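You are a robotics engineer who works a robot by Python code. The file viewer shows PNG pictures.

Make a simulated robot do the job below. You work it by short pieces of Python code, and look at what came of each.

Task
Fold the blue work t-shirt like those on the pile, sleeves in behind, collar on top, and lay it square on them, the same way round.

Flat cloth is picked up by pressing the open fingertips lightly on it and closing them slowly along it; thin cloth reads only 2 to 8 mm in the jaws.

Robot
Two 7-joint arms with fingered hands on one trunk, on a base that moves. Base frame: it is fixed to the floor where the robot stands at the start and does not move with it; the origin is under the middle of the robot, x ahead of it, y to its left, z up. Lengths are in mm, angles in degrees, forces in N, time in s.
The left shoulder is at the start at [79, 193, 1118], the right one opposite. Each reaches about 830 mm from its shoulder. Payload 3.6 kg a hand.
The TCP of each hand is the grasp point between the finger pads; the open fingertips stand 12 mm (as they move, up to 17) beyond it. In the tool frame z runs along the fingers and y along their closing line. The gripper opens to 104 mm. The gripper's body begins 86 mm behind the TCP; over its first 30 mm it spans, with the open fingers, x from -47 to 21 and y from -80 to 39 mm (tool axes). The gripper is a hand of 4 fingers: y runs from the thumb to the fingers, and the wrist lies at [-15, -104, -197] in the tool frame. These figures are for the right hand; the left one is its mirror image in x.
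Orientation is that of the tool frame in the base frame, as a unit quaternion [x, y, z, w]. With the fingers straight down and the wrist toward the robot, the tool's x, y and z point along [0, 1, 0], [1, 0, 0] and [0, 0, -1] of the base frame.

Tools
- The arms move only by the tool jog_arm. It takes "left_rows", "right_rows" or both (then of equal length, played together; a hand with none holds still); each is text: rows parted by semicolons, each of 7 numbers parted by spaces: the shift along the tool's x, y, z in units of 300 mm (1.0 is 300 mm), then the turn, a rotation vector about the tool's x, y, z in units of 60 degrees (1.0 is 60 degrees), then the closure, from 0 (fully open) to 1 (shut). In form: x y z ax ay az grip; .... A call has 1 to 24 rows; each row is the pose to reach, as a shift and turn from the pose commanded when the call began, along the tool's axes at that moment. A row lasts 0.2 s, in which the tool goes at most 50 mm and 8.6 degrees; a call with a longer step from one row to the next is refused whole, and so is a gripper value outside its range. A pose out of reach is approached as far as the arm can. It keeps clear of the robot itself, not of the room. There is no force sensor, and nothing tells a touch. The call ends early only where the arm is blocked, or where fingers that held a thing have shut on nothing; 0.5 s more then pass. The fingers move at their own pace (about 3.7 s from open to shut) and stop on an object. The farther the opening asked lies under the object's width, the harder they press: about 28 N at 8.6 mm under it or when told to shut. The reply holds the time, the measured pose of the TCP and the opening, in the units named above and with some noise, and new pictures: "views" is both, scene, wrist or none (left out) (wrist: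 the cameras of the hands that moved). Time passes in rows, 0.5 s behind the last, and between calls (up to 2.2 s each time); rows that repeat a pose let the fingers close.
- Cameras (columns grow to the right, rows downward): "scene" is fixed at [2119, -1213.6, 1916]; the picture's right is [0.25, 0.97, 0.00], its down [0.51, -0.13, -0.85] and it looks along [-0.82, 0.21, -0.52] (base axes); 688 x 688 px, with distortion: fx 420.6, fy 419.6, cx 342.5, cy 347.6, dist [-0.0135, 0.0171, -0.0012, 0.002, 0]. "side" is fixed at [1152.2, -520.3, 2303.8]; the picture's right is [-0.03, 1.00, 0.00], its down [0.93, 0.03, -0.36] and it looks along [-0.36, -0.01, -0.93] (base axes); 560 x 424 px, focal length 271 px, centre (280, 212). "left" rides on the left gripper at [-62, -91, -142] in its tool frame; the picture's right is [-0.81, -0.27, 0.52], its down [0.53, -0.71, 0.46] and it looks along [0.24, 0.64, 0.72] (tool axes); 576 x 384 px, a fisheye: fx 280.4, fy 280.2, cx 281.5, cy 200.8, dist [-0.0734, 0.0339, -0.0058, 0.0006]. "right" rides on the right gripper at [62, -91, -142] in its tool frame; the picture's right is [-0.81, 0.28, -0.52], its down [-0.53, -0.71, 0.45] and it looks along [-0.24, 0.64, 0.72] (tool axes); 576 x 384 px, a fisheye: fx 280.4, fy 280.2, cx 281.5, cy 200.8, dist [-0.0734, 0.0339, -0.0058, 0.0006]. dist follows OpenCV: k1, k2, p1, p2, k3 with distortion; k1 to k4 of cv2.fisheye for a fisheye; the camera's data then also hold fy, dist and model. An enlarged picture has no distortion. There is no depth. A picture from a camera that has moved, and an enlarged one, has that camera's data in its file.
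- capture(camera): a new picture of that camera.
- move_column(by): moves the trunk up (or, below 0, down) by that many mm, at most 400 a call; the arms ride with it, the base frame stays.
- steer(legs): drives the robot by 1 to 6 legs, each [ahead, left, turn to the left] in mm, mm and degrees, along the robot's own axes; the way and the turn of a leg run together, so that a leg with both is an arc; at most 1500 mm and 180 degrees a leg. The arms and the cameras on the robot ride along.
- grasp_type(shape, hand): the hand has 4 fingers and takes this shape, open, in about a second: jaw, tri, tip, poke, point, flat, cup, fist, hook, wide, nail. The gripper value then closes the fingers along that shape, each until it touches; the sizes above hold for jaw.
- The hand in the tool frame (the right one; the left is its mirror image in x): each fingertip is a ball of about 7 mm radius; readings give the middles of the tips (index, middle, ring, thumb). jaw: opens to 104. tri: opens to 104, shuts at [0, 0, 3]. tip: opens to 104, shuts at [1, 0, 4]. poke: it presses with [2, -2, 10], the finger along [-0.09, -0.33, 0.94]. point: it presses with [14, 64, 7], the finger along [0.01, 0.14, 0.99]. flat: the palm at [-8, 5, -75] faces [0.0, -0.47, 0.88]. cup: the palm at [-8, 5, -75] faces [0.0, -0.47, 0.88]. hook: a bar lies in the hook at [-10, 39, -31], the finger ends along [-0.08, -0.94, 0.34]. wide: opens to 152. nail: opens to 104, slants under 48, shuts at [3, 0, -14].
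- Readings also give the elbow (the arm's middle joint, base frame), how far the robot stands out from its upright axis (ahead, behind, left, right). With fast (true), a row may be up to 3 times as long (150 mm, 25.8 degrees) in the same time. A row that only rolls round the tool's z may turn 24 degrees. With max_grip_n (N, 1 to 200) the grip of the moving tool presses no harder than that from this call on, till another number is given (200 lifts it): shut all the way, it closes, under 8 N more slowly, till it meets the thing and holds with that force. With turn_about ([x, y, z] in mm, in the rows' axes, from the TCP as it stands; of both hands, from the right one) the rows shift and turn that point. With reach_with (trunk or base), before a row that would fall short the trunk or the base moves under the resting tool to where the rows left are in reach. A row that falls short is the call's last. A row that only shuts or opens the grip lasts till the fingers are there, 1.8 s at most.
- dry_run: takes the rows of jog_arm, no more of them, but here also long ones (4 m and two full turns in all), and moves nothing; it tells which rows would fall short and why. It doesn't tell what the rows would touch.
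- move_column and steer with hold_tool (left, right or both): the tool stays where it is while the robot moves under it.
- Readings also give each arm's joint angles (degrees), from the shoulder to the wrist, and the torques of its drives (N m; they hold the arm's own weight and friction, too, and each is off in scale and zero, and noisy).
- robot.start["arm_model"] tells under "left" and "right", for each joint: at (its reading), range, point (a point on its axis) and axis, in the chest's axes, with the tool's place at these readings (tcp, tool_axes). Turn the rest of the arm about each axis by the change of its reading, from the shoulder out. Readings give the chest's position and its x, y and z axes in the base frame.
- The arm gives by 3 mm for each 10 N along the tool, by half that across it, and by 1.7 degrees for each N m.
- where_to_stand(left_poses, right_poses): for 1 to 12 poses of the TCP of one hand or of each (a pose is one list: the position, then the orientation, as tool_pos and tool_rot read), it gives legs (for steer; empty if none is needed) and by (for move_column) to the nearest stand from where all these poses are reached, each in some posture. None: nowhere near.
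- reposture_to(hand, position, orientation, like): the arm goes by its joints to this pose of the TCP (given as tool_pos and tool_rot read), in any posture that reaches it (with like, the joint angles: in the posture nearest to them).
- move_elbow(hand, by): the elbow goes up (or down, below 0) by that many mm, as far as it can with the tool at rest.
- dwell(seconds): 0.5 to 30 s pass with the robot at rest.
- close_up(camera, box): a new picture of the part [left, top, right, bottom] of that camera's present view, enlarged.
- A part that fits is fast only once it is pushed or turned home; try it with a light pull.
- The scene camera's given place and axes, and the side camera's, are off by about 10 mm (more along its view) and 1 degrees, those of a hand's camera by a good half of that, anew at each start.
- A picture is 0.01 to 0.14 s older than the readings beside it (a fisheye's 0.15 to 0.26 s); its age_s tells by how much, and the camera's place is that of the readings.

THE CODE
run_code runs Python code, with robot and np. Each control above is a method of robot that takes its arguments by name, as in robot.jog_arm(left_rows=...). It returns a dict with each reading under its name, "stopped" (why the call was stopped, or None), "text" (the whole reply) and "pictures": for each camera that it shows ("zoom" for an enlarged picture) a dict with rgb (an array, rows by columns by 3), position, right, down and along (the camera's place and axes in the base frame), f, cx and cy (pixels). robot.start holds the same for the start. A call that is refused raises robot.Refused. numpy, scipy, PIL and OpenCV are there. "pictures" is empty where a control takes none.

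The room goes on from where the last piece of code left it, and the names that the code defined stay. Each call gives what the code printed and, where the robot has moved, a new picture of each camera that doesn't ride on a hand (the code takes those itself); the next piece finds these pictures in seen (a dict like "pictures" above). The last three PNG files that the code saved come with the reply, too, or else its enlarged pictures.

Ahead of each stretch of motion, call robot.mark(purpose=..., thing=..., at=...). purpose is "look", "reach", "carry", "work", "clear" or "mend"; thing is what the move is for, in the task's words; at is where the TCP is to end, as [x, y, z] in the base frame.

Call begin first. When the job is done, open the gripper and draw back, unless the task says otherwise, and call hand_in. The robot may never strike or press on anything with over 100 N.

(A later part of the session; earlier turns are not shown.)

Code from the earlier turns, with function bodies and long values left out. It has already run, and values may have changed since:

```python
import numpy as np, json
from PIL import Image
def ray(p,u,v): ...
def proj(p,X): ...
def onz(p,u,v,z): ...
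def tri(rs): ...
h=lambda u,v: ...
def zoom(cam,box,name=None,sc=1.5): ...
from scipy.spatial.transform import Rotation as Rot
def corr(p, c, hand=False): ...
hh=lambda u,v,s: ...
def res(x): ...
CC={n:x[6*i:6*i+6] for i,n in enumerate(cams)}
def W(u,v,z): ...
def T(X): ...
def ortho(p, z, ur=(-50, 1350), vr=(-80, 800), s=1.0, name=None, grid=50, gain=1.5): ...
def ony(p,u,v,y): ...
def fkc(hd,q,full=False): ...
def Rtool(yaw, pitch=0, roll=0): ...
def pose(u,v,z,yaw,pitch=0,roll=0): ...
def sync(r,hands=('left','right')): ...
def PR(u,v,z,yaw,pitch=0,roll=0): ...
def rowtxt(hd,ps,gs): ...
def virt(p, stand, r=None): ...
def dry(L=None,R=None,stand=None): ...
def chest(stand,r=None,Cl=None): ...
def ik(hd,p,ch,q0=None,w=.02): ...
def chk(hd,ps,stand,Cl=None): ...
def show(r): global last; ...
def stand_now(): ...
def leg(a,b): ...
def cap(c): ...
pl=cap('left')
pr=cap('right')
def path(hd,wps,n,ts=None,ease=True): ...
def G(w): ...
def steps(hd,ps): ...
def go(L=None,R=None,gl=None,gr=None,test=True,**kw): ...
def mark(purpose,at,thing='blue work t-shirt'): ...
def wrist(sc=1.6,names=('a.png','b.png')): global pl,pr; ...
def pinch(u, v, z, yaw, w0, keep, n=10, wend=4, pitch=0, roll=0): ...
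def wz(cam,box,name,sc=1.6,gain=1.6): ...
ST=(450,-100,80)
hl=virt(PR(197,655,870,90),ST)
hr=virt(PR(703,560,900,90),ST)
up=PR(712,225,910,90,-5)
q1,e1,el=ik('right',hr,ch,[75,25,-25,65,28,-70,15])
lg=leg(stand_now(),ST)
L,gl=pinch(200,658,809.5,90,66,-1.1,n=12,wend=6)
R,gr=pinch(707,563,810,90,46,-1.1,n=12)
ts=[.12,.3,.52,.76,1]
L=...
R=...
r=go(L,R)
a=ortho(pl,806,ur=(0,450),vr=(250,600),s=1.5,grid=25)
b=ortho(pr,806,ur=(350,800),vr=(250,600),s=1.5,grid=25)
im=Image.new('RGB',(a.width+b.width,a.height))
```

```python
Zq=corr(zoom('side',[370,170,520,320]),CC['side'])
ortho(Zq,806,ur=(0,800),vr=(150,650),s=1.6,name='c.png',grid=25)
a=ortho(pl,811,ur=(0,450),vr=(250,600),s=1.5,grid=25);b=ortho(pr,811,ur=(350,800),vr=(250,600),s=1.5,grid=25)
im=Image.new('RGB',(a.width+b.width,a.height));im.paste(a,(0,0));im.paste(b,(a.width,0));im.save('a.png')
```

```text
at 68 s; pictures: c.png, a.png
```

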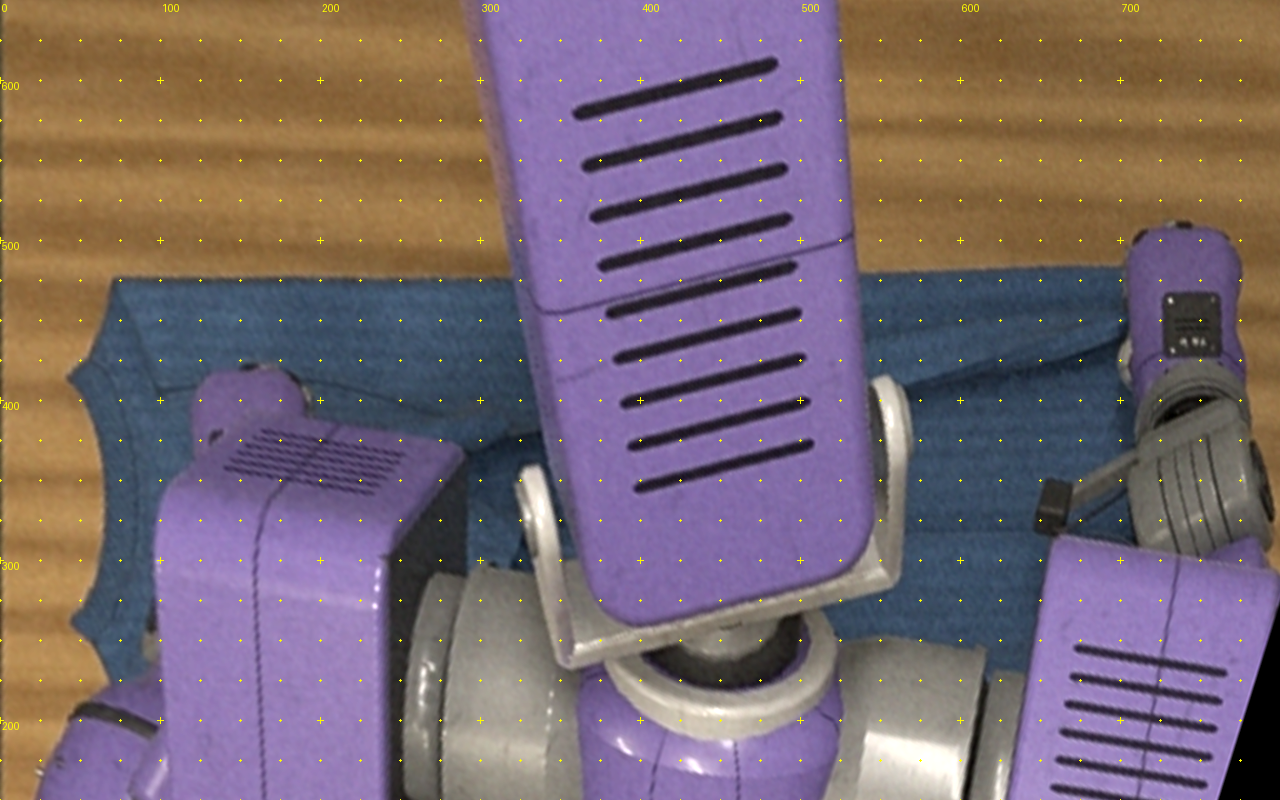

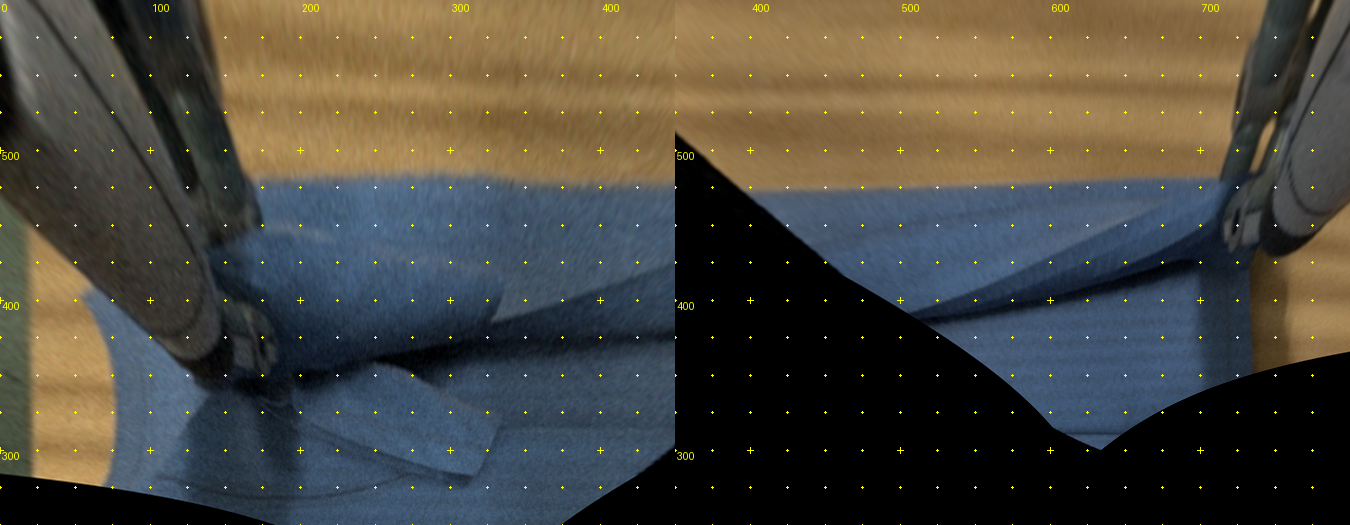

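```python
QN=[50,30,-10,90,30,-65,15]
def seg_d(a,b,c,d):
    s=np.linspace(0,1,8)[:,None];A=a+(b-a)*s;B=c+(d-c)*s
    return np.min(np.linalg.norm(A[:,None]-B[None],axis=2))
def both(pL,pR,st):
    ch=chest(st);out=[];P={}
    for hd,p in(('left',pL),('right',pR)):
        q,e,el=ik(hd,p,ch,QN);_,_,pts,_=fkc(hd,q,True);P[hd]=[T(ch[0]+ch[1]@pts[i]) for i in(1,3,5)]+[T(p[0])]
        out.append('%s e%.0f %s el%s'%(hd[0],e,q.round().astype(int).tolist(),el.round().astype(int).tolist()))
    d=min(seg_d(P['left'][i],P['left'][i+1],P['right'][j],P['right'][j+1]) for i in range(3) for j in range(3))
    return ' | '.join(out)+' gap %.0f'%d
for st in[(480,-200,60),(430,-170,50),(400,-150,40),(520,-220,70)]:
    print(st)
    for u,z,p in[(700,812,0),(673,1060,20),(560,1020,20),(430,840,10),(350,840,10)]:
        print('  ',u,z,both(PR(u,462,z,10,p),PR(u,232,z,15,p),st))
```

```text
(480, -200, 60)
   700 812 l e0 [82, 8, -16, 35, 47, -66, -54] el[450, 210, 1039] | r e0 [50, -12, -42, 89, -32, -109, 76] el[676, -75, 920] gap 146
   673 1060 l e0 [84, 21, -10, 72, 63, -83, -36] el[384, 236, 1056] | r e0 [144, -9, -110, 97, 82, -111, 142] el[749, 40, 1319] gap 186
   560 1020 l e0 [71, 32, -1, 80, 73, -86, -42] el[305, 216, 1021] | r e34 [137, -19, -104, 92, 81, -111, 148] el[703, 61, 1282] gap 166
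   430 840 l e0 [53, 37, 7, 68, 73, -83, -66] el[249, 169, 981] | r e86 [84, -19, -96, 84, 30, -111, 139] el[688, 36, 1035] gap 143
   350 840 l e0 [51, 42, 15, 62, 75, -89, -75] el[221, 165, 992] | r e133 [66, -19, -90, 89, 5, -111, 129] el[659, -14, 970] gap 134
(430, -170, 50)
   700 812 l e0 [72, 19, -18, 56, 49, -68, -39] el[403, 242, 998] | r e0 [49, -12, -44, 89, -30, -105, 70] el[640, -82, 919] gap 184
   673 1060 l e0 [76, 30, -8, 86, 63, -81, -25] el[352, 277, 1035] | r e0 [141, -9, -106, 100, 74, -111, 137] el[742, 22, 1308] gap 207
   560 1020 l e0 [58, 40, 6, 95, 74, -83, -31] el[264, 251, 1003] | r e32 [136, -19, -102, 99, 76, -111, 145] el[695, 49, 1280] gap 167
   430 840 l e0 [34, 40, 19, 86, 74, -80, -56] el[204, 183, 960] | r e78 [45, -19, -82, 91, -31, -111, 100] el[582, -86, 919] gap 136
   350 840 l e0 [29, 40, 32, 82, 77, -88, -66] el[184, 170, 962] | r e117 [45, -19, -90, 93, -26, -111, 109] el[579, -89, 918] gap 126
(400, -150, 40)
   700 812 l e0 [62, 29, -15, 69, 50, -68, -29] el[376, 271, 981] | r e0 [50, -15, -48, 86, -28, -101, 67] el[612, -87, 926] gap 210
   673 1060 l e0 [67, 40, -1, 96, 64, -80, -17] el[333, 309, 1025] | r e0 [137, -12, -101, 100, 66, -111, 130] el[732, -2, 1290] gap 208
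   560 1020 l e0 [44, 44, 21, 105, 73, -83, -26] el[253, 271, 989] | r e40 [133, -19, -98, 103, 67, -111, 140] el[703, 23, 1264] gap 158
   430 840 l e0 [20, 36, 36, 95, 73, -81, -53] el[196, 189, 945] | r e71 [42, -19, -88, 94, -34, -111, 95] el[551, -104, 914] gap 126
   350 840 l e0 [16, 34, 50, 92, 75, -90, -63] el[182, 174, 945] | r e106 [25, -19, -90, 93, -50, -101, 93] el[488, -158, 903] gap 110
(520, -220, 70)
   700 812 l e15 [95, 0, -32, 11, 65, -56, -67] el[479, 184, 1096] | r e0 [47, -13, -35, 90, -38, -111, 77] el[686, -71, 917] gap 130
   673 1060 l e0 [93, 10, -11, 55, 61, -83, -47] el[412, 202, 1090] | r e0 [146, -7, -114, 95, 88, -111, 146] el[754, 57, 1328] gap 149
   560 1020 l e0 [82, 22, -5, 64, 69, -89, -53] el[341, 190, 1050] | r e28 [139, -19, -109, 86, 87, -111, 150] el[694, 74, 1288] gap 143
   430 840 l e0 [72, 28, -1, 46, 66, -85, -79] el[296, 164, 1017] | r e81 [90, -19, -95, 78, 39, -111, 145] el[688, 61, 1058] gap 108
   350 840 l e0 [76, 34, 4, 35, 65, -90, -89] el[268, 170, 1042] | r e131 [80, -19, -90, 82, 26, -109, 142] el[680, 39, 1020] gap 119
at 68 s; pictures: none, as the robot has not moved
```

```python
for st in[(370,-170,55),(370,-190,65),(390,-200,75)]:
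    print(st)
    for u,z,p,yl,yr in[(700,812,0,30,55),(760,1060,25,25,50),(640,1000,20,35,65),(520,840,10,45,80),(480,840,10,50,85),(750,815,0,10,25)]:
        print('  ',u,z,both(PR(u,462,z,yl,p),PR(u,235,z,yr,p),st))
```

```text
(370, -170, 55)
   700 812 l e0 [80, 4, -24, 42, 30, -56, -15] el[396, 220, 1026] | r e0 [47, 7, -33, 104, -3, -86, 34] el[661, -129, 906] gap 224
   760 1060 l e0 [87, 8, -22, 68, 37, -62, -9] el[388, 246, 1060] | r e0 [65, 10, -29, 126, -7, -103, 32] el[722, -72, 963] gap 218
   640 1000 l e0 [71, 21, -20, 93, 33, -70, 4] el[293, 240, 997] | r e0 [56, 4, -40, 130, -7, -101, 30] el[669, -86, 927] gap 211
   520 840 l e0 [49, 30, -16, 95, 30, -62, 8] el[202, 190, 947] | r e0 [38, 1, -50, 116, -11, -80, 26] el[599, -146, 887] gap 210
   480 840 l e0 [43, 33, -11, 100, 28, -63, 12] el[174, 177, 944] | r e0 [38, -1, -54, 115, -11, -80, 25] el[586, -141, 887] gap 205
   750 815 l e23 [95, -2, -42, 11, 66, -45, -48] el[446, 223, 1097] | r e0 [51, 2, -30, 95, -18, -96, 55] el[650, -95, 916] gap 200
(370, -190, 65)
   700 812 l e21 [95, -10, -46, 11, 54, -39, -24] el[411, 184, 1095] | r e0 [44, 13, -26, 108, -2, -88, 37] el[676, -128, 904] gap 219
   760 1060 l e0 [97, -8, -21, 42, 39, -53, -22] el[397, 202, 1114] | r e0 [62, 18, -22, 129, -6, -105, 33] el[733, -65, 962] gap 218
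   640 1000 l e0 [79, 9, -26, 76, 33, -64, -4] el[303, 205, 1022] | r e0 [54, 11, -32, 134, -8, -103, 31] el[680, -77, 926] gap 211
   520 840 l e0 [61, 19, -24, 81, 30, -60, 0] el[223, 165, 958] | r e0 [38, 5, -43, 119, -12, -82, 29] el[614, -140, 886] gap 210
   480 840 l e0 [57, 23, -21, 87, 28, -61, 5] el[194, 154, 951] | r e0 [38, 3, -48, 117, -12, -81, 28] el[601, -133, 886] gap 205
   750 815 l e60 [95, -11, -50, 11, 70, -38, -48] el[418, 180, 1097] | r e0 [49, 8, -23, 99, -16, -98, 57] el[662, -94, 912] gap 189
(390, -200, 75)
   700 812 l e45 [95, -17, -58, 11, 63, -34, -26] el[402, 152, 1094] | r e0 [38, 18, -19, 114, -3, -90, 41] el[698, -123, 900] gap 209
   760 1060 l e7 [112, -19, -42, 12, 73, -39, -38] el[410, 164, 1189] | r e0 [58, 24, -15, 136, -7, -111, 34] el[753, -46, 958] gap 216
   640 1000 l e0 [84, -2, -28, 63, 35, -60, -11] el[317, 176, 1046] | r e0 [51, 15, -27, 139, -11, -108, 33] el[696, -58, 921] gap 211
   520 840 l e0 [68, 9, -28, 69, 31, -57, -8] el[246, 142, 975] | r e0 [34, 8, -39, 123, -15, -85, 33] el[636, -128, 883] gap 210
   480 840 l e0 [65, 13, -27, 76, 29, -59, -3] el[218, 133, 964] | r e0 [35, 6, -43, 121, -15, -84, 32] el[621, -120, 883] gap 205
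   750 815 l e83 [94, -19, -54, 11, 72, -35, -50] el[410, 147, 1097] | r e0 [43, 13, -16, 106, -17, -101, 59] el[681, -90, 903] gap 178
at 68 s; pictures: none, as the robot has not moved
```

```python
for st in[(350,-160,50),(330,-150,45),(370,-150,48)]:
    print(st)
    for u,z,p,yl,yr in[(700,812,0,25,50),(760,1060,25,25,45),(600,1020,15,35,65),(450,930,5,50,85),(350,840,5,55,95),(600,815,0,10,25)]:
        print('  ',u,z,both(PR(u,462,z,yl,p),PR(u,235,z,yr,p),st))
```

```text
(350, -160, 50)
   700 812 l e0 [78, 9, -23, 46, 34, -58, -18] el[384, 237, 1016] | r e0 [49, 4, -35, 100, -5, -86, 35] el[636, -126, 909] gap 225
   760 1060 l e0 [85, 12, -22, 73, 35, -63, -5] el[382, 262, 1052] | r e0 [67, 6, -32, 121, -10, -102, 32] el[697, -73, 968] gap 218
   600 1020 l e0 [70, 29, -16, 99, 37, -80, 7] el[268, 271, 1008] | r e0 [65, -1, -45, 127, -1, -110, 34] el[655, -55, 957] gap 214
   450 930 l e0 [46, 42, -3, 111, 37, -82, 16] el[154, 230, 979] | r e0 [54, -10, -59, 117, -1, -102, 29] el[578, -65, 926] gap 211
   350 840 l e0 [21, 40, 14, 110, 37, -67, 9] el[91, 155, 954] | r e0 [40, -14, -68, 104, -9, -83, 25] el[517, -104, 903] gap 207
   600 815 l e0 [67, 22, -19, 65, 50, -70, -36] el[297, 249, 986] | r e0 [46, -11, -46, 96, -29, -103, 63] el[557, -90, 910] gap 207
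(330, -150, 45)
   700 812 l e0 [75, 13, -22, 52, 33, -60, -13] el[372, 251, 1005] | r e0 [51, 2, -37, 97, -3, -84, 33] el[617, -127, 915] gap 225
   760 1060 l e0 [83, 16, -20, 76, 33, -64, -1] el[377, 277, 1045] | r e0 [68, 5, -33, 118, -7, -98, 31] el[679, -83, 972] gap 218
   600 1020 l e0 [67, 33, -13, 103, 36, -81, 11] el[262, 287, 1005] | r e0 [64, -3, -45, 125, 1, -107, 30] el[635, -66, 956] gap 214
   450 930 l e0 [40, 43, 3, 115, 36, -84, 19] el[147, 244, 975] | r e0 [57, -8, -62, 117, 5, -100, 30] el[582, -70, 933] gap 211
   350 840 l e0 [16, 37, 21, 114, 35, -70, 9] el[90, 159, 944] | r e0 [40, -13, -70, 105, -7, -83, 22] el[502, -112, 902] gap 205
   600 815 l e0 [63, 27, -17, 70, 50, -69, -31] el[283, 264, 979] | r e0 [46, -11, -48, 94, -27, -101, 60] el[540, -93, 912] gap 220
(370, -150, 48)
   700 812 l e0 [71, 15, -23, 60, 35, -63, -13] el[375, 249, 991] | r e0 [47, 2, -38, 102, -7, -87, 36] el[642, -125, 905] gap 225
   760 1060 l e0 [81, 17, -20, 82, 36, -66, -1] el[384, 278, 1035] | r e0 [66, 4, -35, 123, -12, -104, 33] el[706, -66, 965] gap 218
   600 1020 l e0 [65, 34, -12, 106, 40, -81, 9] el[267, 281, 1002] | r e0 [76, 5, -58, 127, 9, -111, 52] el[725, -44, 997] gap 214
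   450 930 l e0 [38, 44, 5, 116, 39, -82, 16] el[156, 230, 977] | r e0 [52, -12, -63, 117, -3, -103, 30] el[584, -60, 925] gap 211
   350 840 l e0 [15, 37, 23, 114, 39, -69, 4] el[108, 144, 946] | r e0 [39, -16, -72, 103, -12, -83, 25] el[522, -102, 904] gap 185
   600 815 l e0 [61, 28, -17, 74, 52, -71, -33] el[290, 258, 975] | r e0 [44, -12, -50, 96, -31, -104, 63] el[564, -88, 908] gap 215
at 68 s; pictures: none, as the robot has not moved
```

```python
mark('clear',(195,280,900))
n=13
L=path('left',[PR(195,288,858,90,40),PR(190,285,905,90,40)],n,ts=[.68,1],ease=False)
R=path('right',[PR(712,372,832,90,12),PR(712,360,890,90,8)],n,ts=[.68,1],ease=False)
gs=[G(min(52,14+5*i)) for i in range(n)]
r=go(L,R,gs,gs)
wrist(1.8)
Zq=corr(zoom('side',[370,170,520,320]),CC['side'])
ortho(Zq,806,ur=(0,800),vr=(150,650),s=1.6,name='c.png',grid=25)
```

```text
left hand would fall short: row 13 (row 13: joint 4 at its end (1 is at the shoulder); short by 10.0 mm and 0.0 degrees; the last pose is in reach with the trunk moved by 50.0 mm; with reach_with the robot looks for a place from which the rows are in reach)
left fingertips at the last pose, as now bent (base frame): [[559.0, 271.0, 910.0], [544.0, 265.0, 910.0], [529.0, 255.0, 910.0], [560.0, 257.0, 903.0]]
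right fingertips at the last pose, as now bent (base frame): [[1015.0, 509.0, 888.0], [1032.0, 514.0, 889.0], [1050.0, 514.0, 891.0], [1026.0, 496.0, 889.0]]
Traceback (most recent call last):
  File "code37", line 7, in <module>
    r=go(L,R,gs,gs)
  File "code13", line 28, in go
    if 'every row is in reach' not in t:print(t);raise Exception('not in reach')
                                                 ^^^^^^^^^^^^^^^^^^^^^^^^^^^^^^^
Exception: not in reach
at 68 s; pictures: scene, side
```

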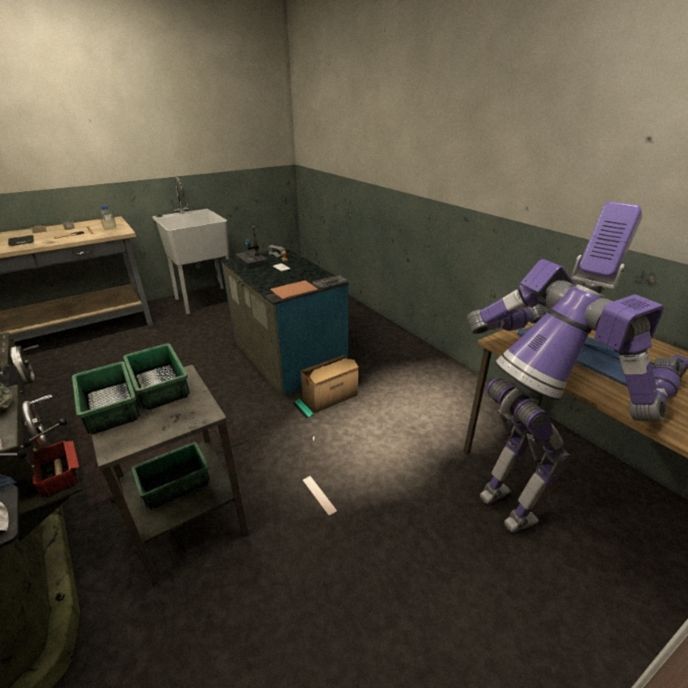

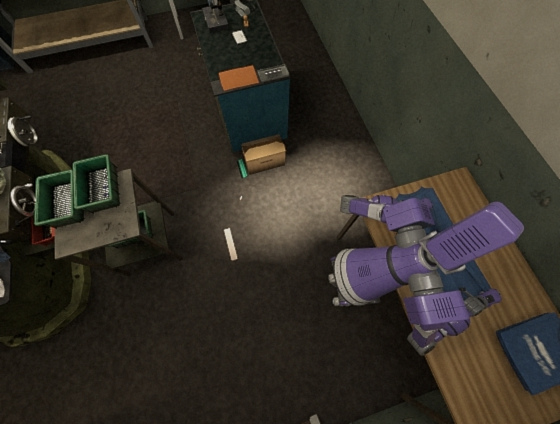

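```python
L=path('left',[PR(195,288,858,90,40),PR(185,305,900,90,40)],n,ts=[.68,1],ease=False)
r=go(L,R,gs,gs)
wrist(1.8)
Zq=corr(zoom('side',[370,170,520,320]),CC['side'])
ortho(Zq,806,ur=(0,800),vr=(150,650),s=1.6,name='c.png',grid=25)
```

```text
t 71.2 stopped None stand [449.7 -98.9] 80.0 chest [ 457.2  -49.9 1196.9] pitch 26.5 [-421.0, 116.0] [560.0, 260.0, 400.0, 450.0]
  left [185.6 304.7 900.6] off [ 0.6 -0.3  0.6] 0.1deg w 49.0 q [-26.  21.  22. 143. -10. -22.  42.] elb [ 113. -185.  992.]
     tips [[191.6, 332.9, 919.4], [174.4, 331.8, 918.5], [158.1, 329.7, 921.3], [185.1, 281.9, 877.6]] tq [-2.13, 2.99, 3.12, 5.91, -0.27, 0.83, -0.02]
  right [712.3 359.6 891.1] off [ 0.3 -0.4  1.1] 0.2deg w 49.0 q [ 41.  37. -20. 126.  25. -79.  28.] elb [844.  -6. 949.]
     tips [[706.4, 392.7, 891.6], [723.8, 392.7, 891.8], [740.3, 393.3, 895.8], [713.3, 327.8, 882.9]] tq [12.2, 3.4, 3.5, 4.77, -0.32, 0.99, -0.07]
at 71 s; pictures: scene, side, a.png, b.png, c.png
```

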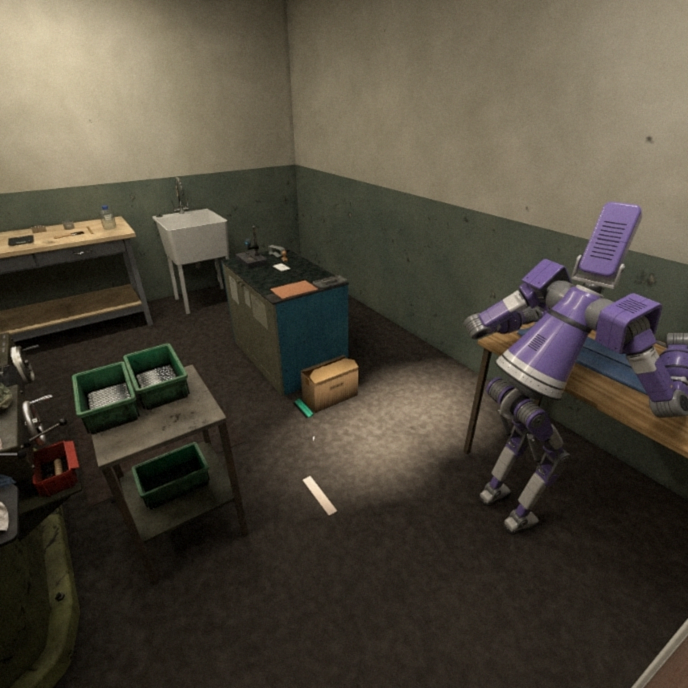

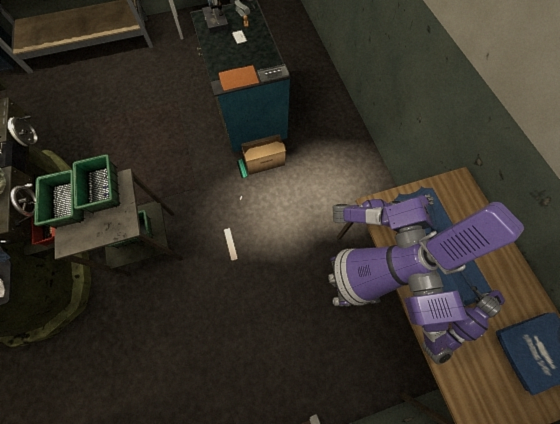

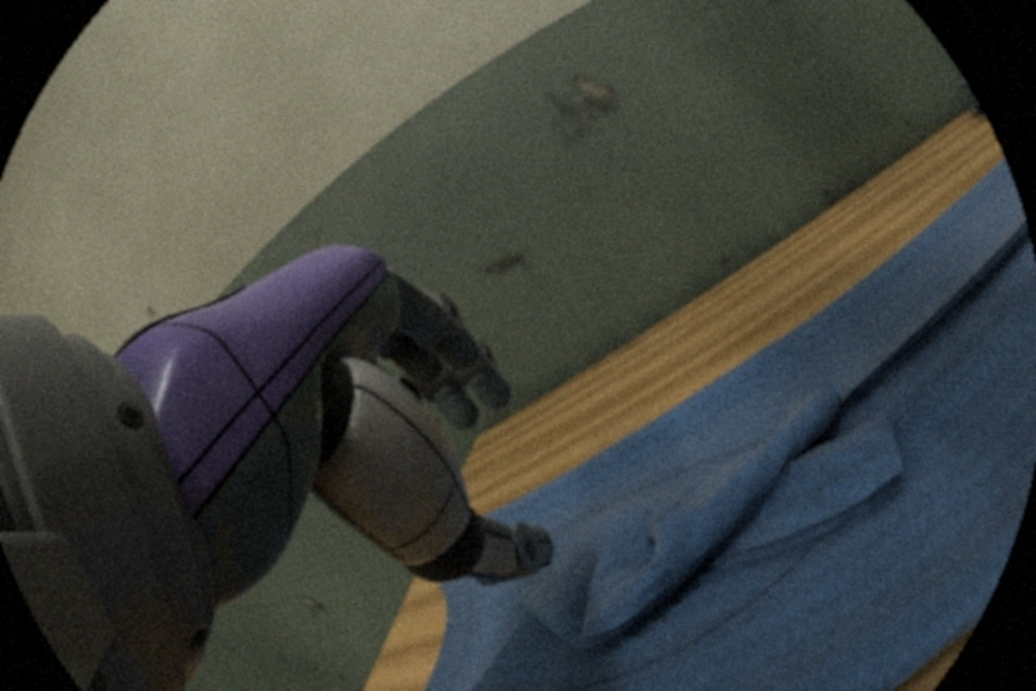

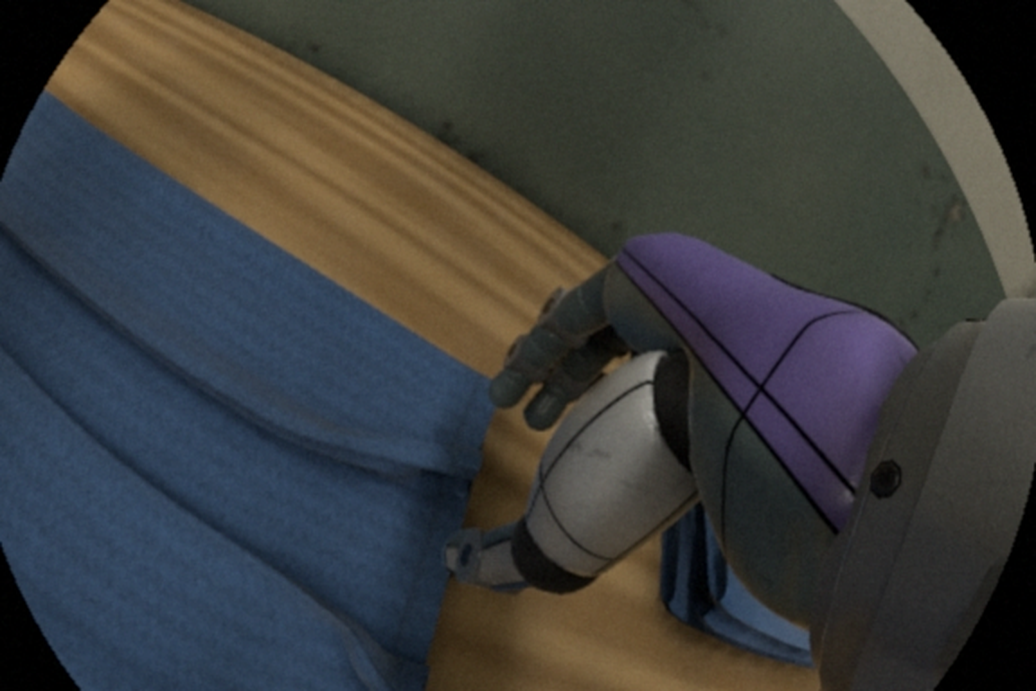

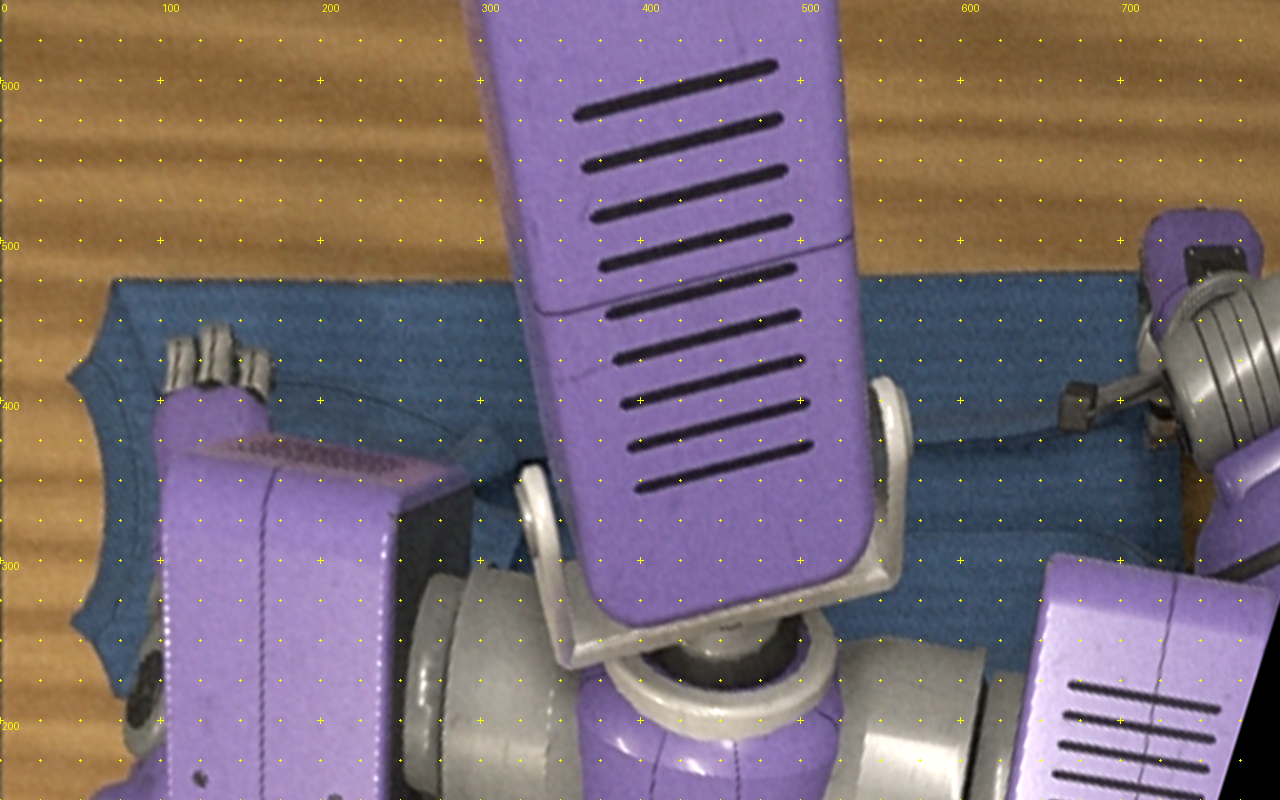

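```python
ZA=wz('left',[260,180,540,384],'a.png',1.8)
ZB=wz('scene',[520,315,660,405],'b.png',1.4)
```

```text
at 71 s; pictures: a.png, b.png
```

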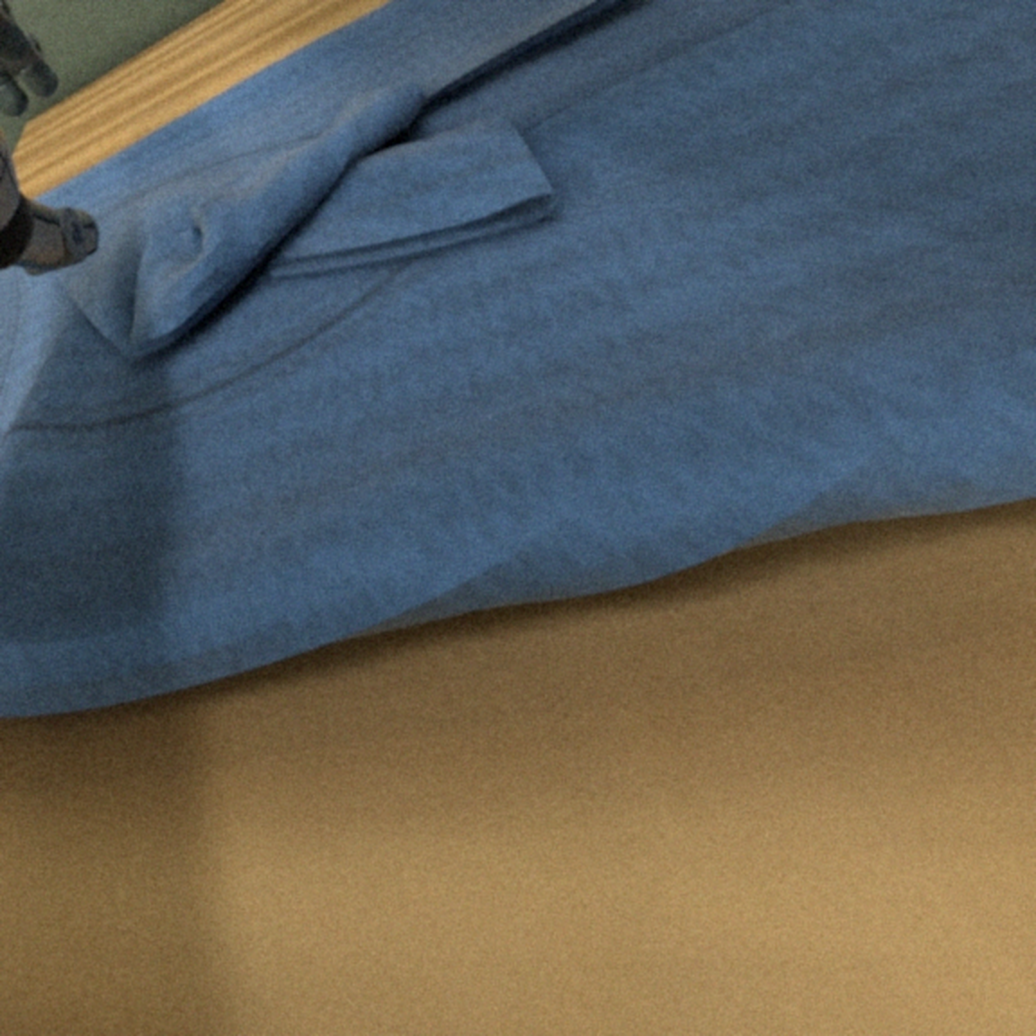

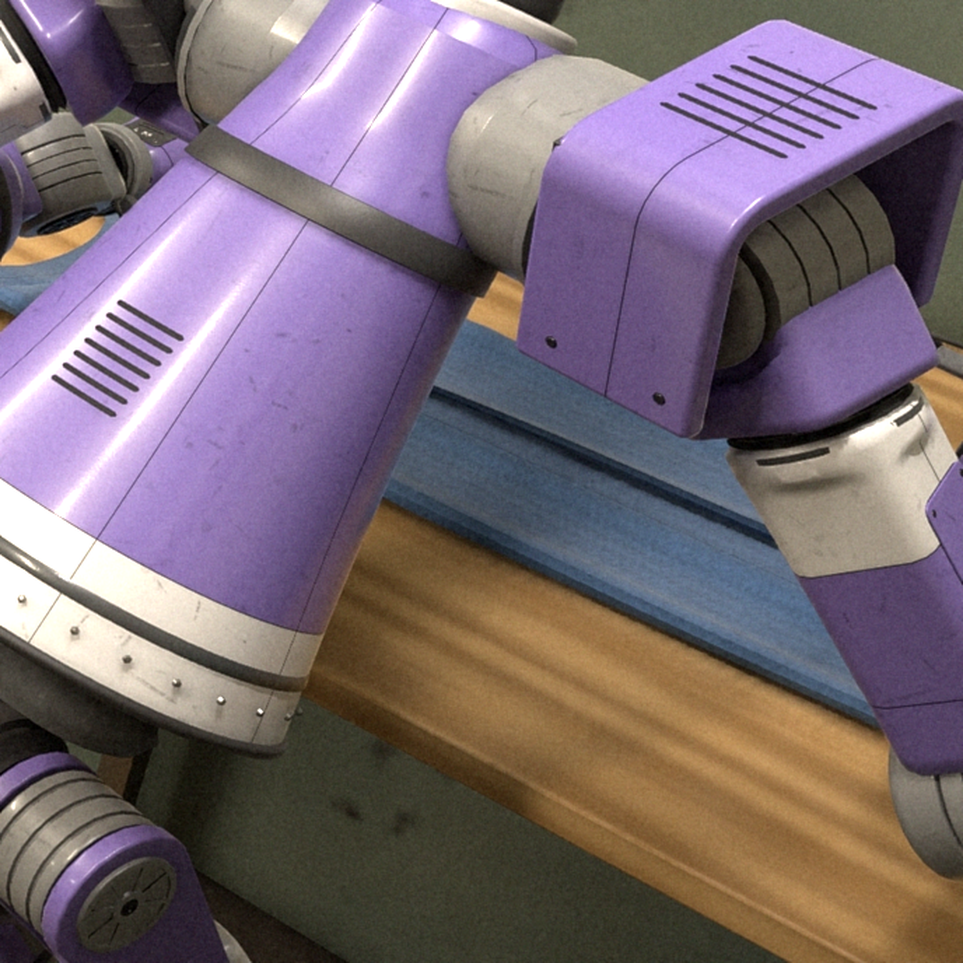

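```python
mark('reach',(700,235,812))
ST=(340,-160,47)
lg=leg(stand_now(),ST);print(lg)
r=robot.steer(legs=[lg]);sync(r);show(r)
Zq=corr(zoom('side',[370,170,520,320]),CC['side'])
ortho(Zq,806,ur=(0,800),vr=(150,650),s=1.6,name='c.png',grid=25)
wrist(1.8)
```

```text
[-105.07369525258903, 71.88779455621754, -33.040000000000006]
t 73.4 stopped None stand [ 340.2 -156.3] 46.5 chest [ 371.9 -123.7 1196.9] pitch 26.5 [-420.0, 116.0] [560.0, 260.0, 400.0, 450.0]
  left [339.6 321.9 900.1] off [0. 0. 0.] 0.0deg w 49.0 q [-26.  21.  22. 143. -10. -22.  42.] elb [ 10. -48. 991.]
     tips [[360.2, 342.1, 918.9], [345.2, 350.6, 918.0], [330.4, 357.8, 920.8], [326.8, 303.1, 877.1]] tq [-2.68, 3.7, 3.31, 6.2, -0.18, 0.82, 0.02]
  right [809.8  78.4 890.4] off [0. 0. 0.] 0.0deg w 49.0 q [ 41.  37. -20. 126.  25. -79.  27.] elb [ 720. -300.  949.]
     tips [[822.9, 109.3, 890.9], [837.5, 99.8, 891.2], [851.6, 91.2, 895.3], [793.2, 51.1, 882.2]] tq [12.89, 3.47, 3.51, 4.78, -0.44, 0.87, -0.09]
at 73 s; pictures: scene, side, c.png, a.png, b.png
```

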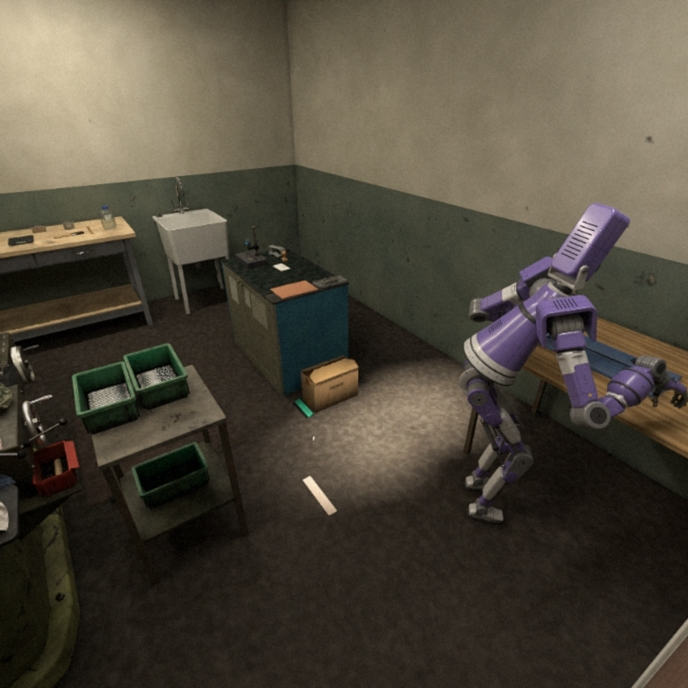

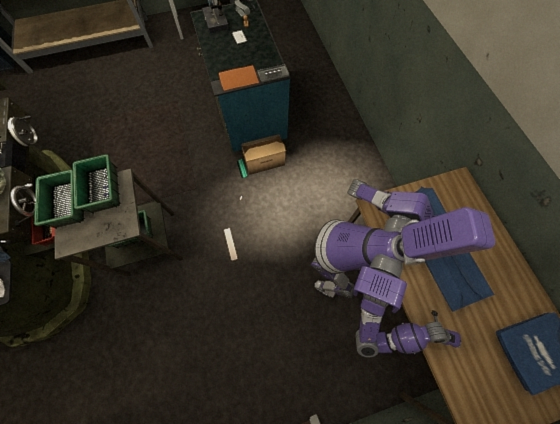

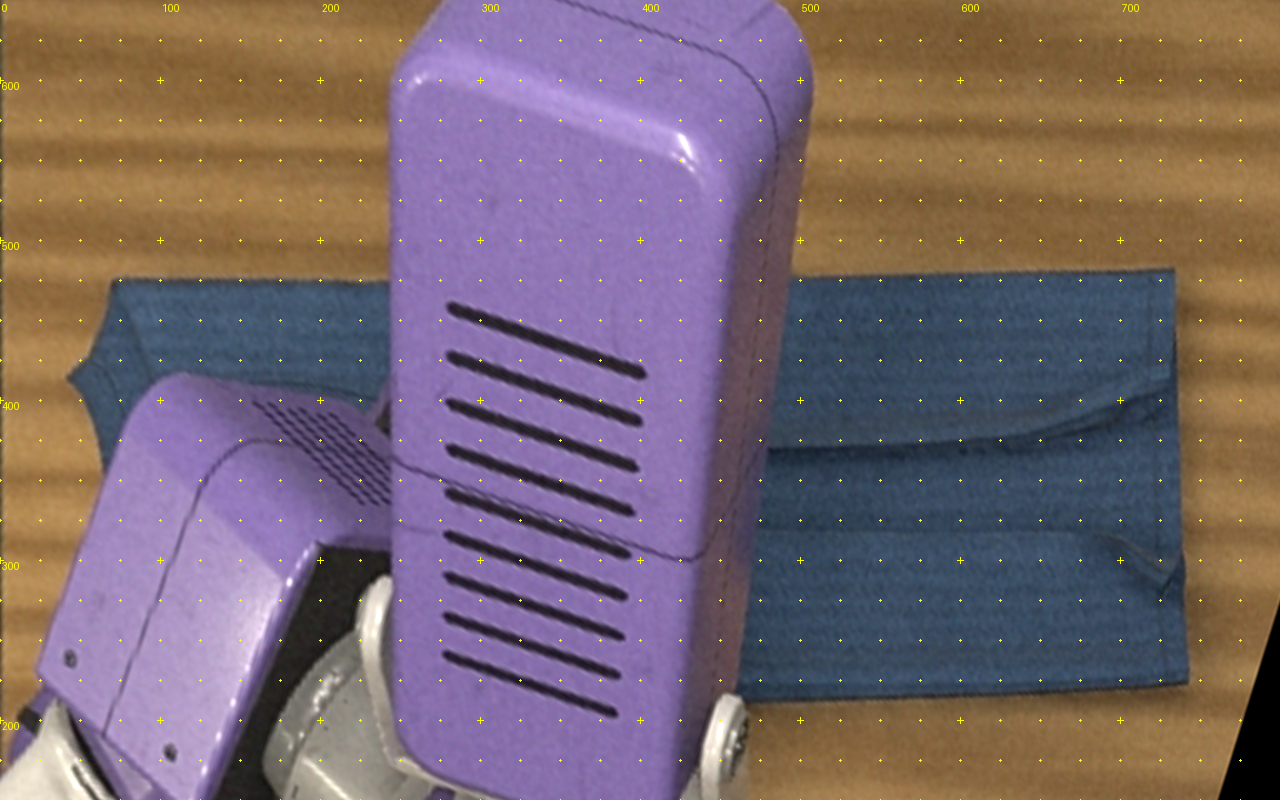

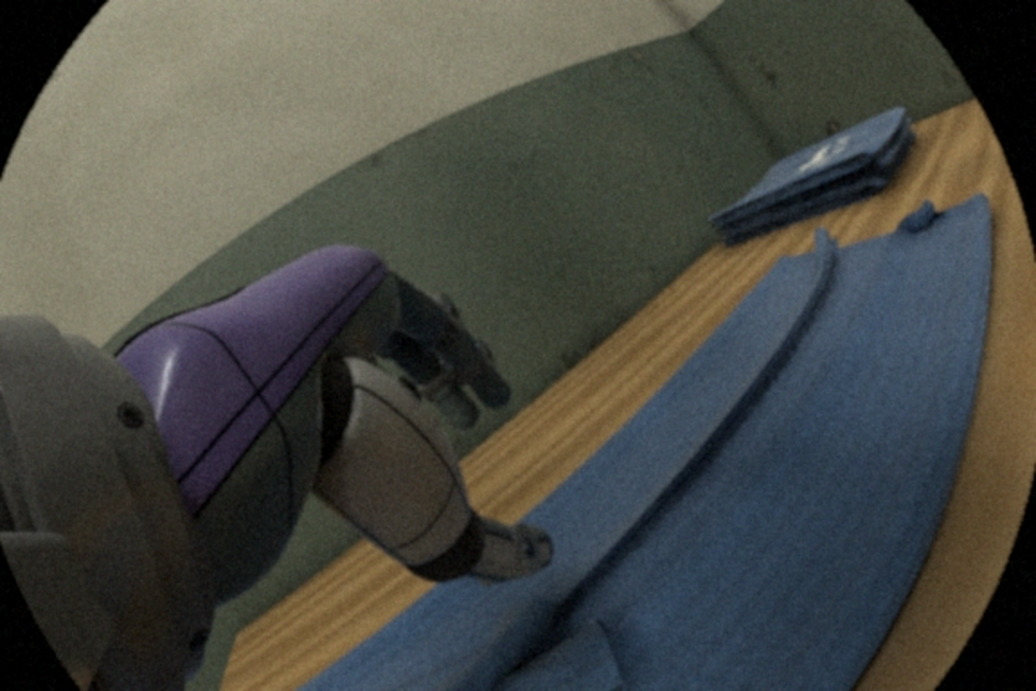

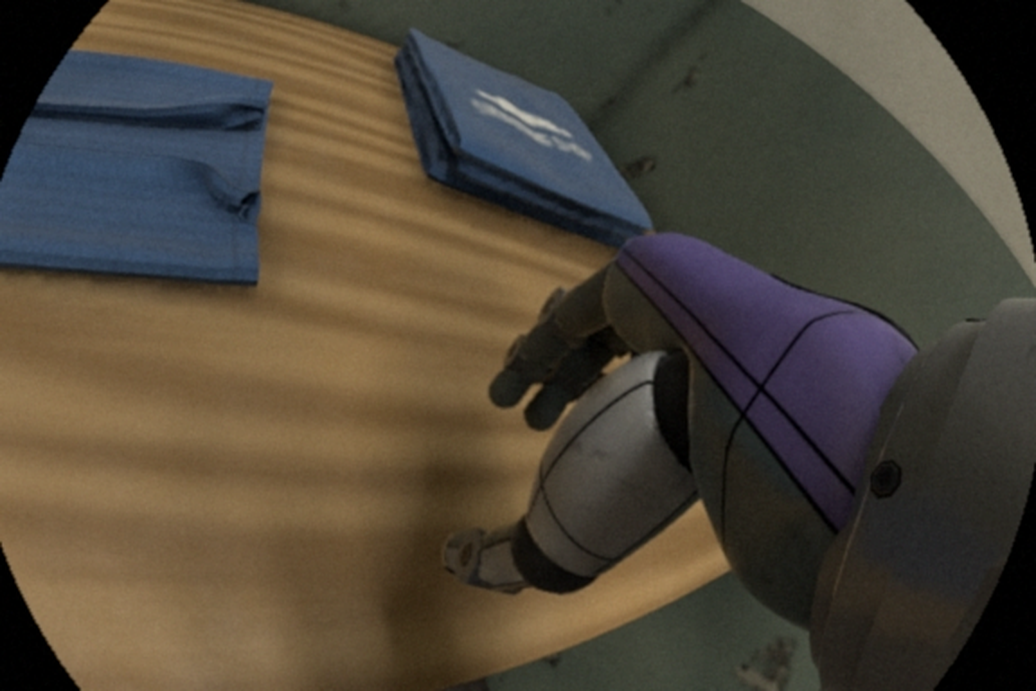

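```python
mark('reach',(698,456,812))
L=path('left',[PR(520,400,905,35,18),PR(697,456,850,12,0)],14,ts=[.5,1])
R=path('right',[PR(750,190,885,30,2),PR(702,246,850,18,0)],14,ts=[.55,1])
r=go(L,R,G(54),G(54))
pl=cap('left');pr=cap('right')
a=ortho(pl,806,ur=(600,800),vr=(340,540),s=3,grid=25);b=ortho(pr,806,ur=(600,800),vr=(160,360),s=3,grid=25)
im=Image.new('RGB',(a.width+b.width,a.height));im.paste(a,(0,0));im.paste(b,(a.width,0));im.save('a.png')
```

```text
t 76.8 stopped None stand [ 340.  -156.5] 46.5 chest [ 371.6 -123.8 1196.8] pitch 26.5 [-420.0, 116.0] [770.0, 260.0, 360.0, 260.0]
  left [697.2 454.9 850. ] off [ 0.2 -1.1  0. ] 0.2deg w 53.0 q [ 85.  21. -42.  50.  59. -59. -24.] elb [ 358.  277. 1048.]
     tips [[731.5, 455.8, 845.9], [727.9, 472.2, 846.2], [724.5, 489.4, 850.0], [663.2, 447.6, 846.4]] tq [16.82, 1.9, 4.44, 4.95, 0.23, 0.68, -0.02]
  right [702.1 245.6 850.2] off [ 0.1 -0.4  0.2] 0.1deg w 53.5 q [  64.   -2.  -47.   88.  -10. -105.   69.] elb [643. -72. 953.]
     tips [[732.6, 261.6, 846.5], [737.7, 246.0, 846.3], [743.7, 230.4, 850.3], [668.6, 234.9, 846.8]] tq [18.98, -3.84, 2.04, 5.3, -0.84, 0.2, -0.15]
at 77 s; pictures: scene, side, a.png
```

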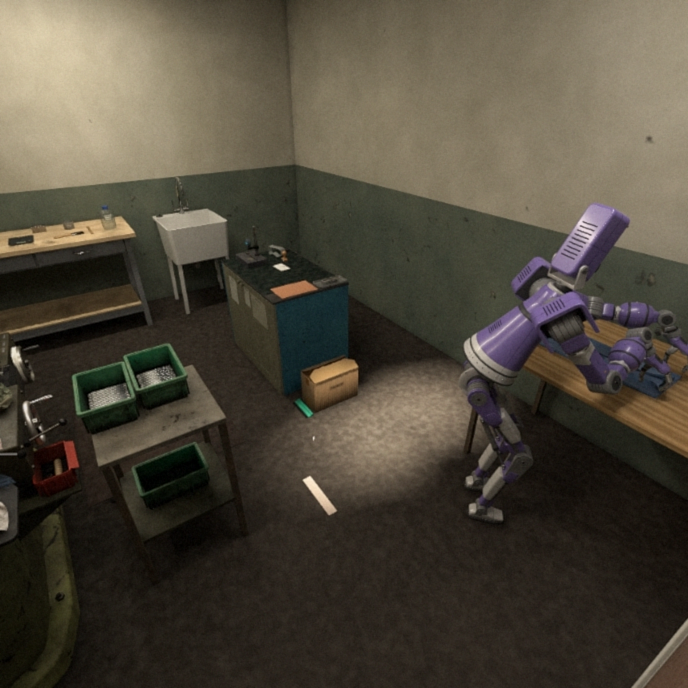

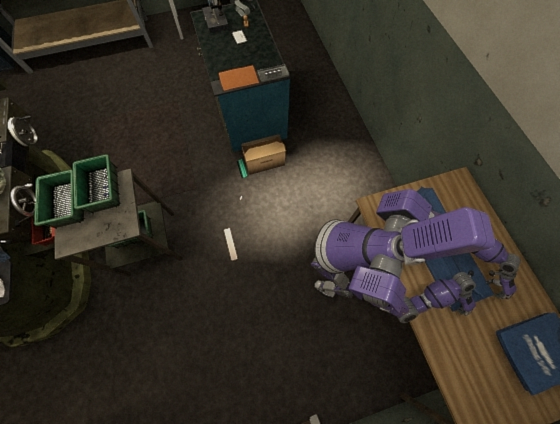

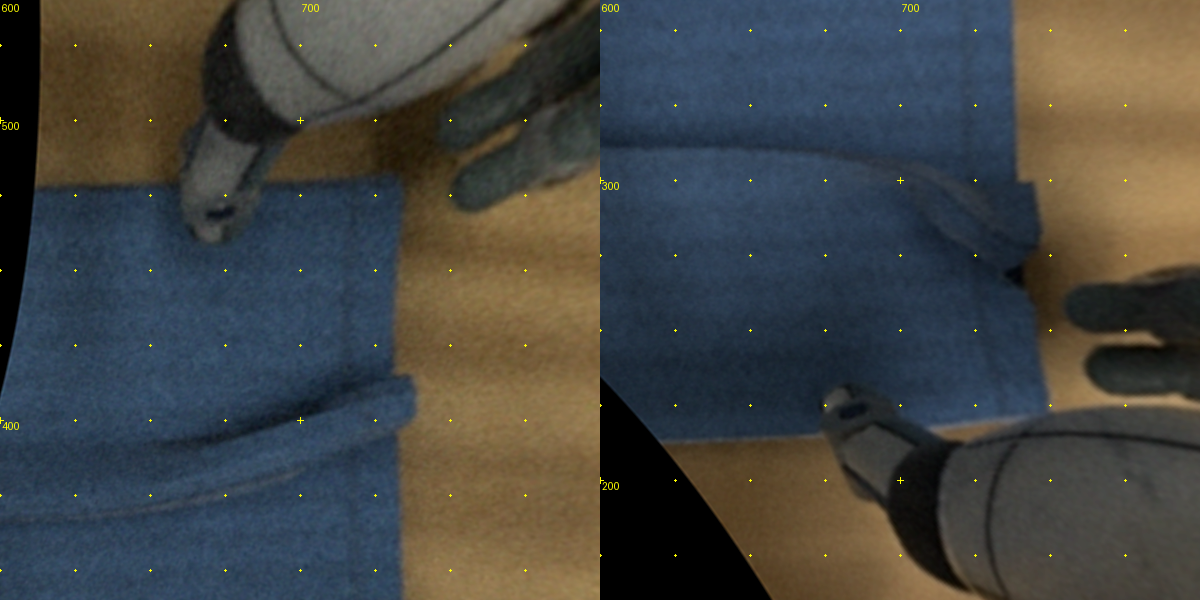

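```python
L=path('left',[PR(696,456,812,12,0)],5);R=path('right',[PR(704,245,812,18,0)],5)
r=go(L,R)
mark('work',(672,451,812))
L,gl=pinch(696,456,812,12,54,-1.1,n=11,wend=10);R,gr=pinch(704,245,812,18,54,-1.1,n=11,wend=10)
r=go(L[1:],R[1:],gl[1:],gr[1:],max_grip_n=15)
_=wz('left',[180,150,420,384],'a.png');_=wz('right',[160,150,380,370],'b.png')
_=wz('scene',[600,335,688,415],'c.png',1.3)
```

```text
t 78.3 stopped None stand [ 340.  -156.4] 46.5 chest [ 371.6 -124.2 1196.9] pitch 26.4 [-420.0, 116.0] [770.0, 260.0, 340.0, 260.0]
  left [696.6 454.7 813.3] off [ 0.6 -1.3  1.3] 0.4deg w 53.2 q [ 83.  18. -42.  44.  60. -54. -28.] elb [ 365.  268. 1039.]
     tips [[730.9, 455.7, 809.3], [727.3, 472.0, 809.6], [723.9, 489.2, 813.4], [662.1, 448.4, 810.5]] tq [14.89, 1.33, 3.29, 4.71, 0.26, 0.27, 0.07]
  right [704.4 245.4 815.4] off [0.4 0.4 3.4] 0.5deg w 54.0 q [ 62.  -1. -48.  85. -11. -99.  71.] elb [638. -82. 944.]
     tips [[734.2, 261.3, 812.1], [740.0, 245.8, 811.7], [746.0, 230.2, 815.7], [670.3, 234.5, 812.4]] tq [13.5, -3.1, 1.33, 4.1, 0.04, 0.0, -0.1]
t 81.8 stopped None stand [ 340.  -156.4] 46.5 chest [ 371.8 -124.3 1196.8] pitch 26.5 [-420.0, 116.0] [730.0, 260.0, 370.0, 260.0]
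  left [672.5 450.  812.9] off [ 0.2 -1.   0.9] 0.2deg w 7.8 q [ 78.  24. -41.  54.  59. -56. -24.] elb [ 332.  273. 1025.]
     tips [[684.6, 446.6, 808.6], [680.9, 462.6, 809.2], [672.2, 479.2, 812.7], [668.5, 447.8, 812.0]] tq [14.64, 2.47, 4.01, 4.27, 0.17, 0.27, 0.03]
  right [682.6 238.  815. ] off [1.7 0.5 3. ] 0.5deg w 10.2 q [  59.   -2.  -50.   88.  -13. -102.   72.] elb [628. -86. 937.]
     tips [[691.3, 246.8, 810.6], [696.7, 231.4, 812.1], [697.3, 214.1, 813.4], [676.7, 238.1, 814.1]] tq [11.85, -3.77, 0.93, 4.08, 0.48, -0.14, -0.16]
at 82 s; pictures: scene, side, a.png, b.png, c.png
```

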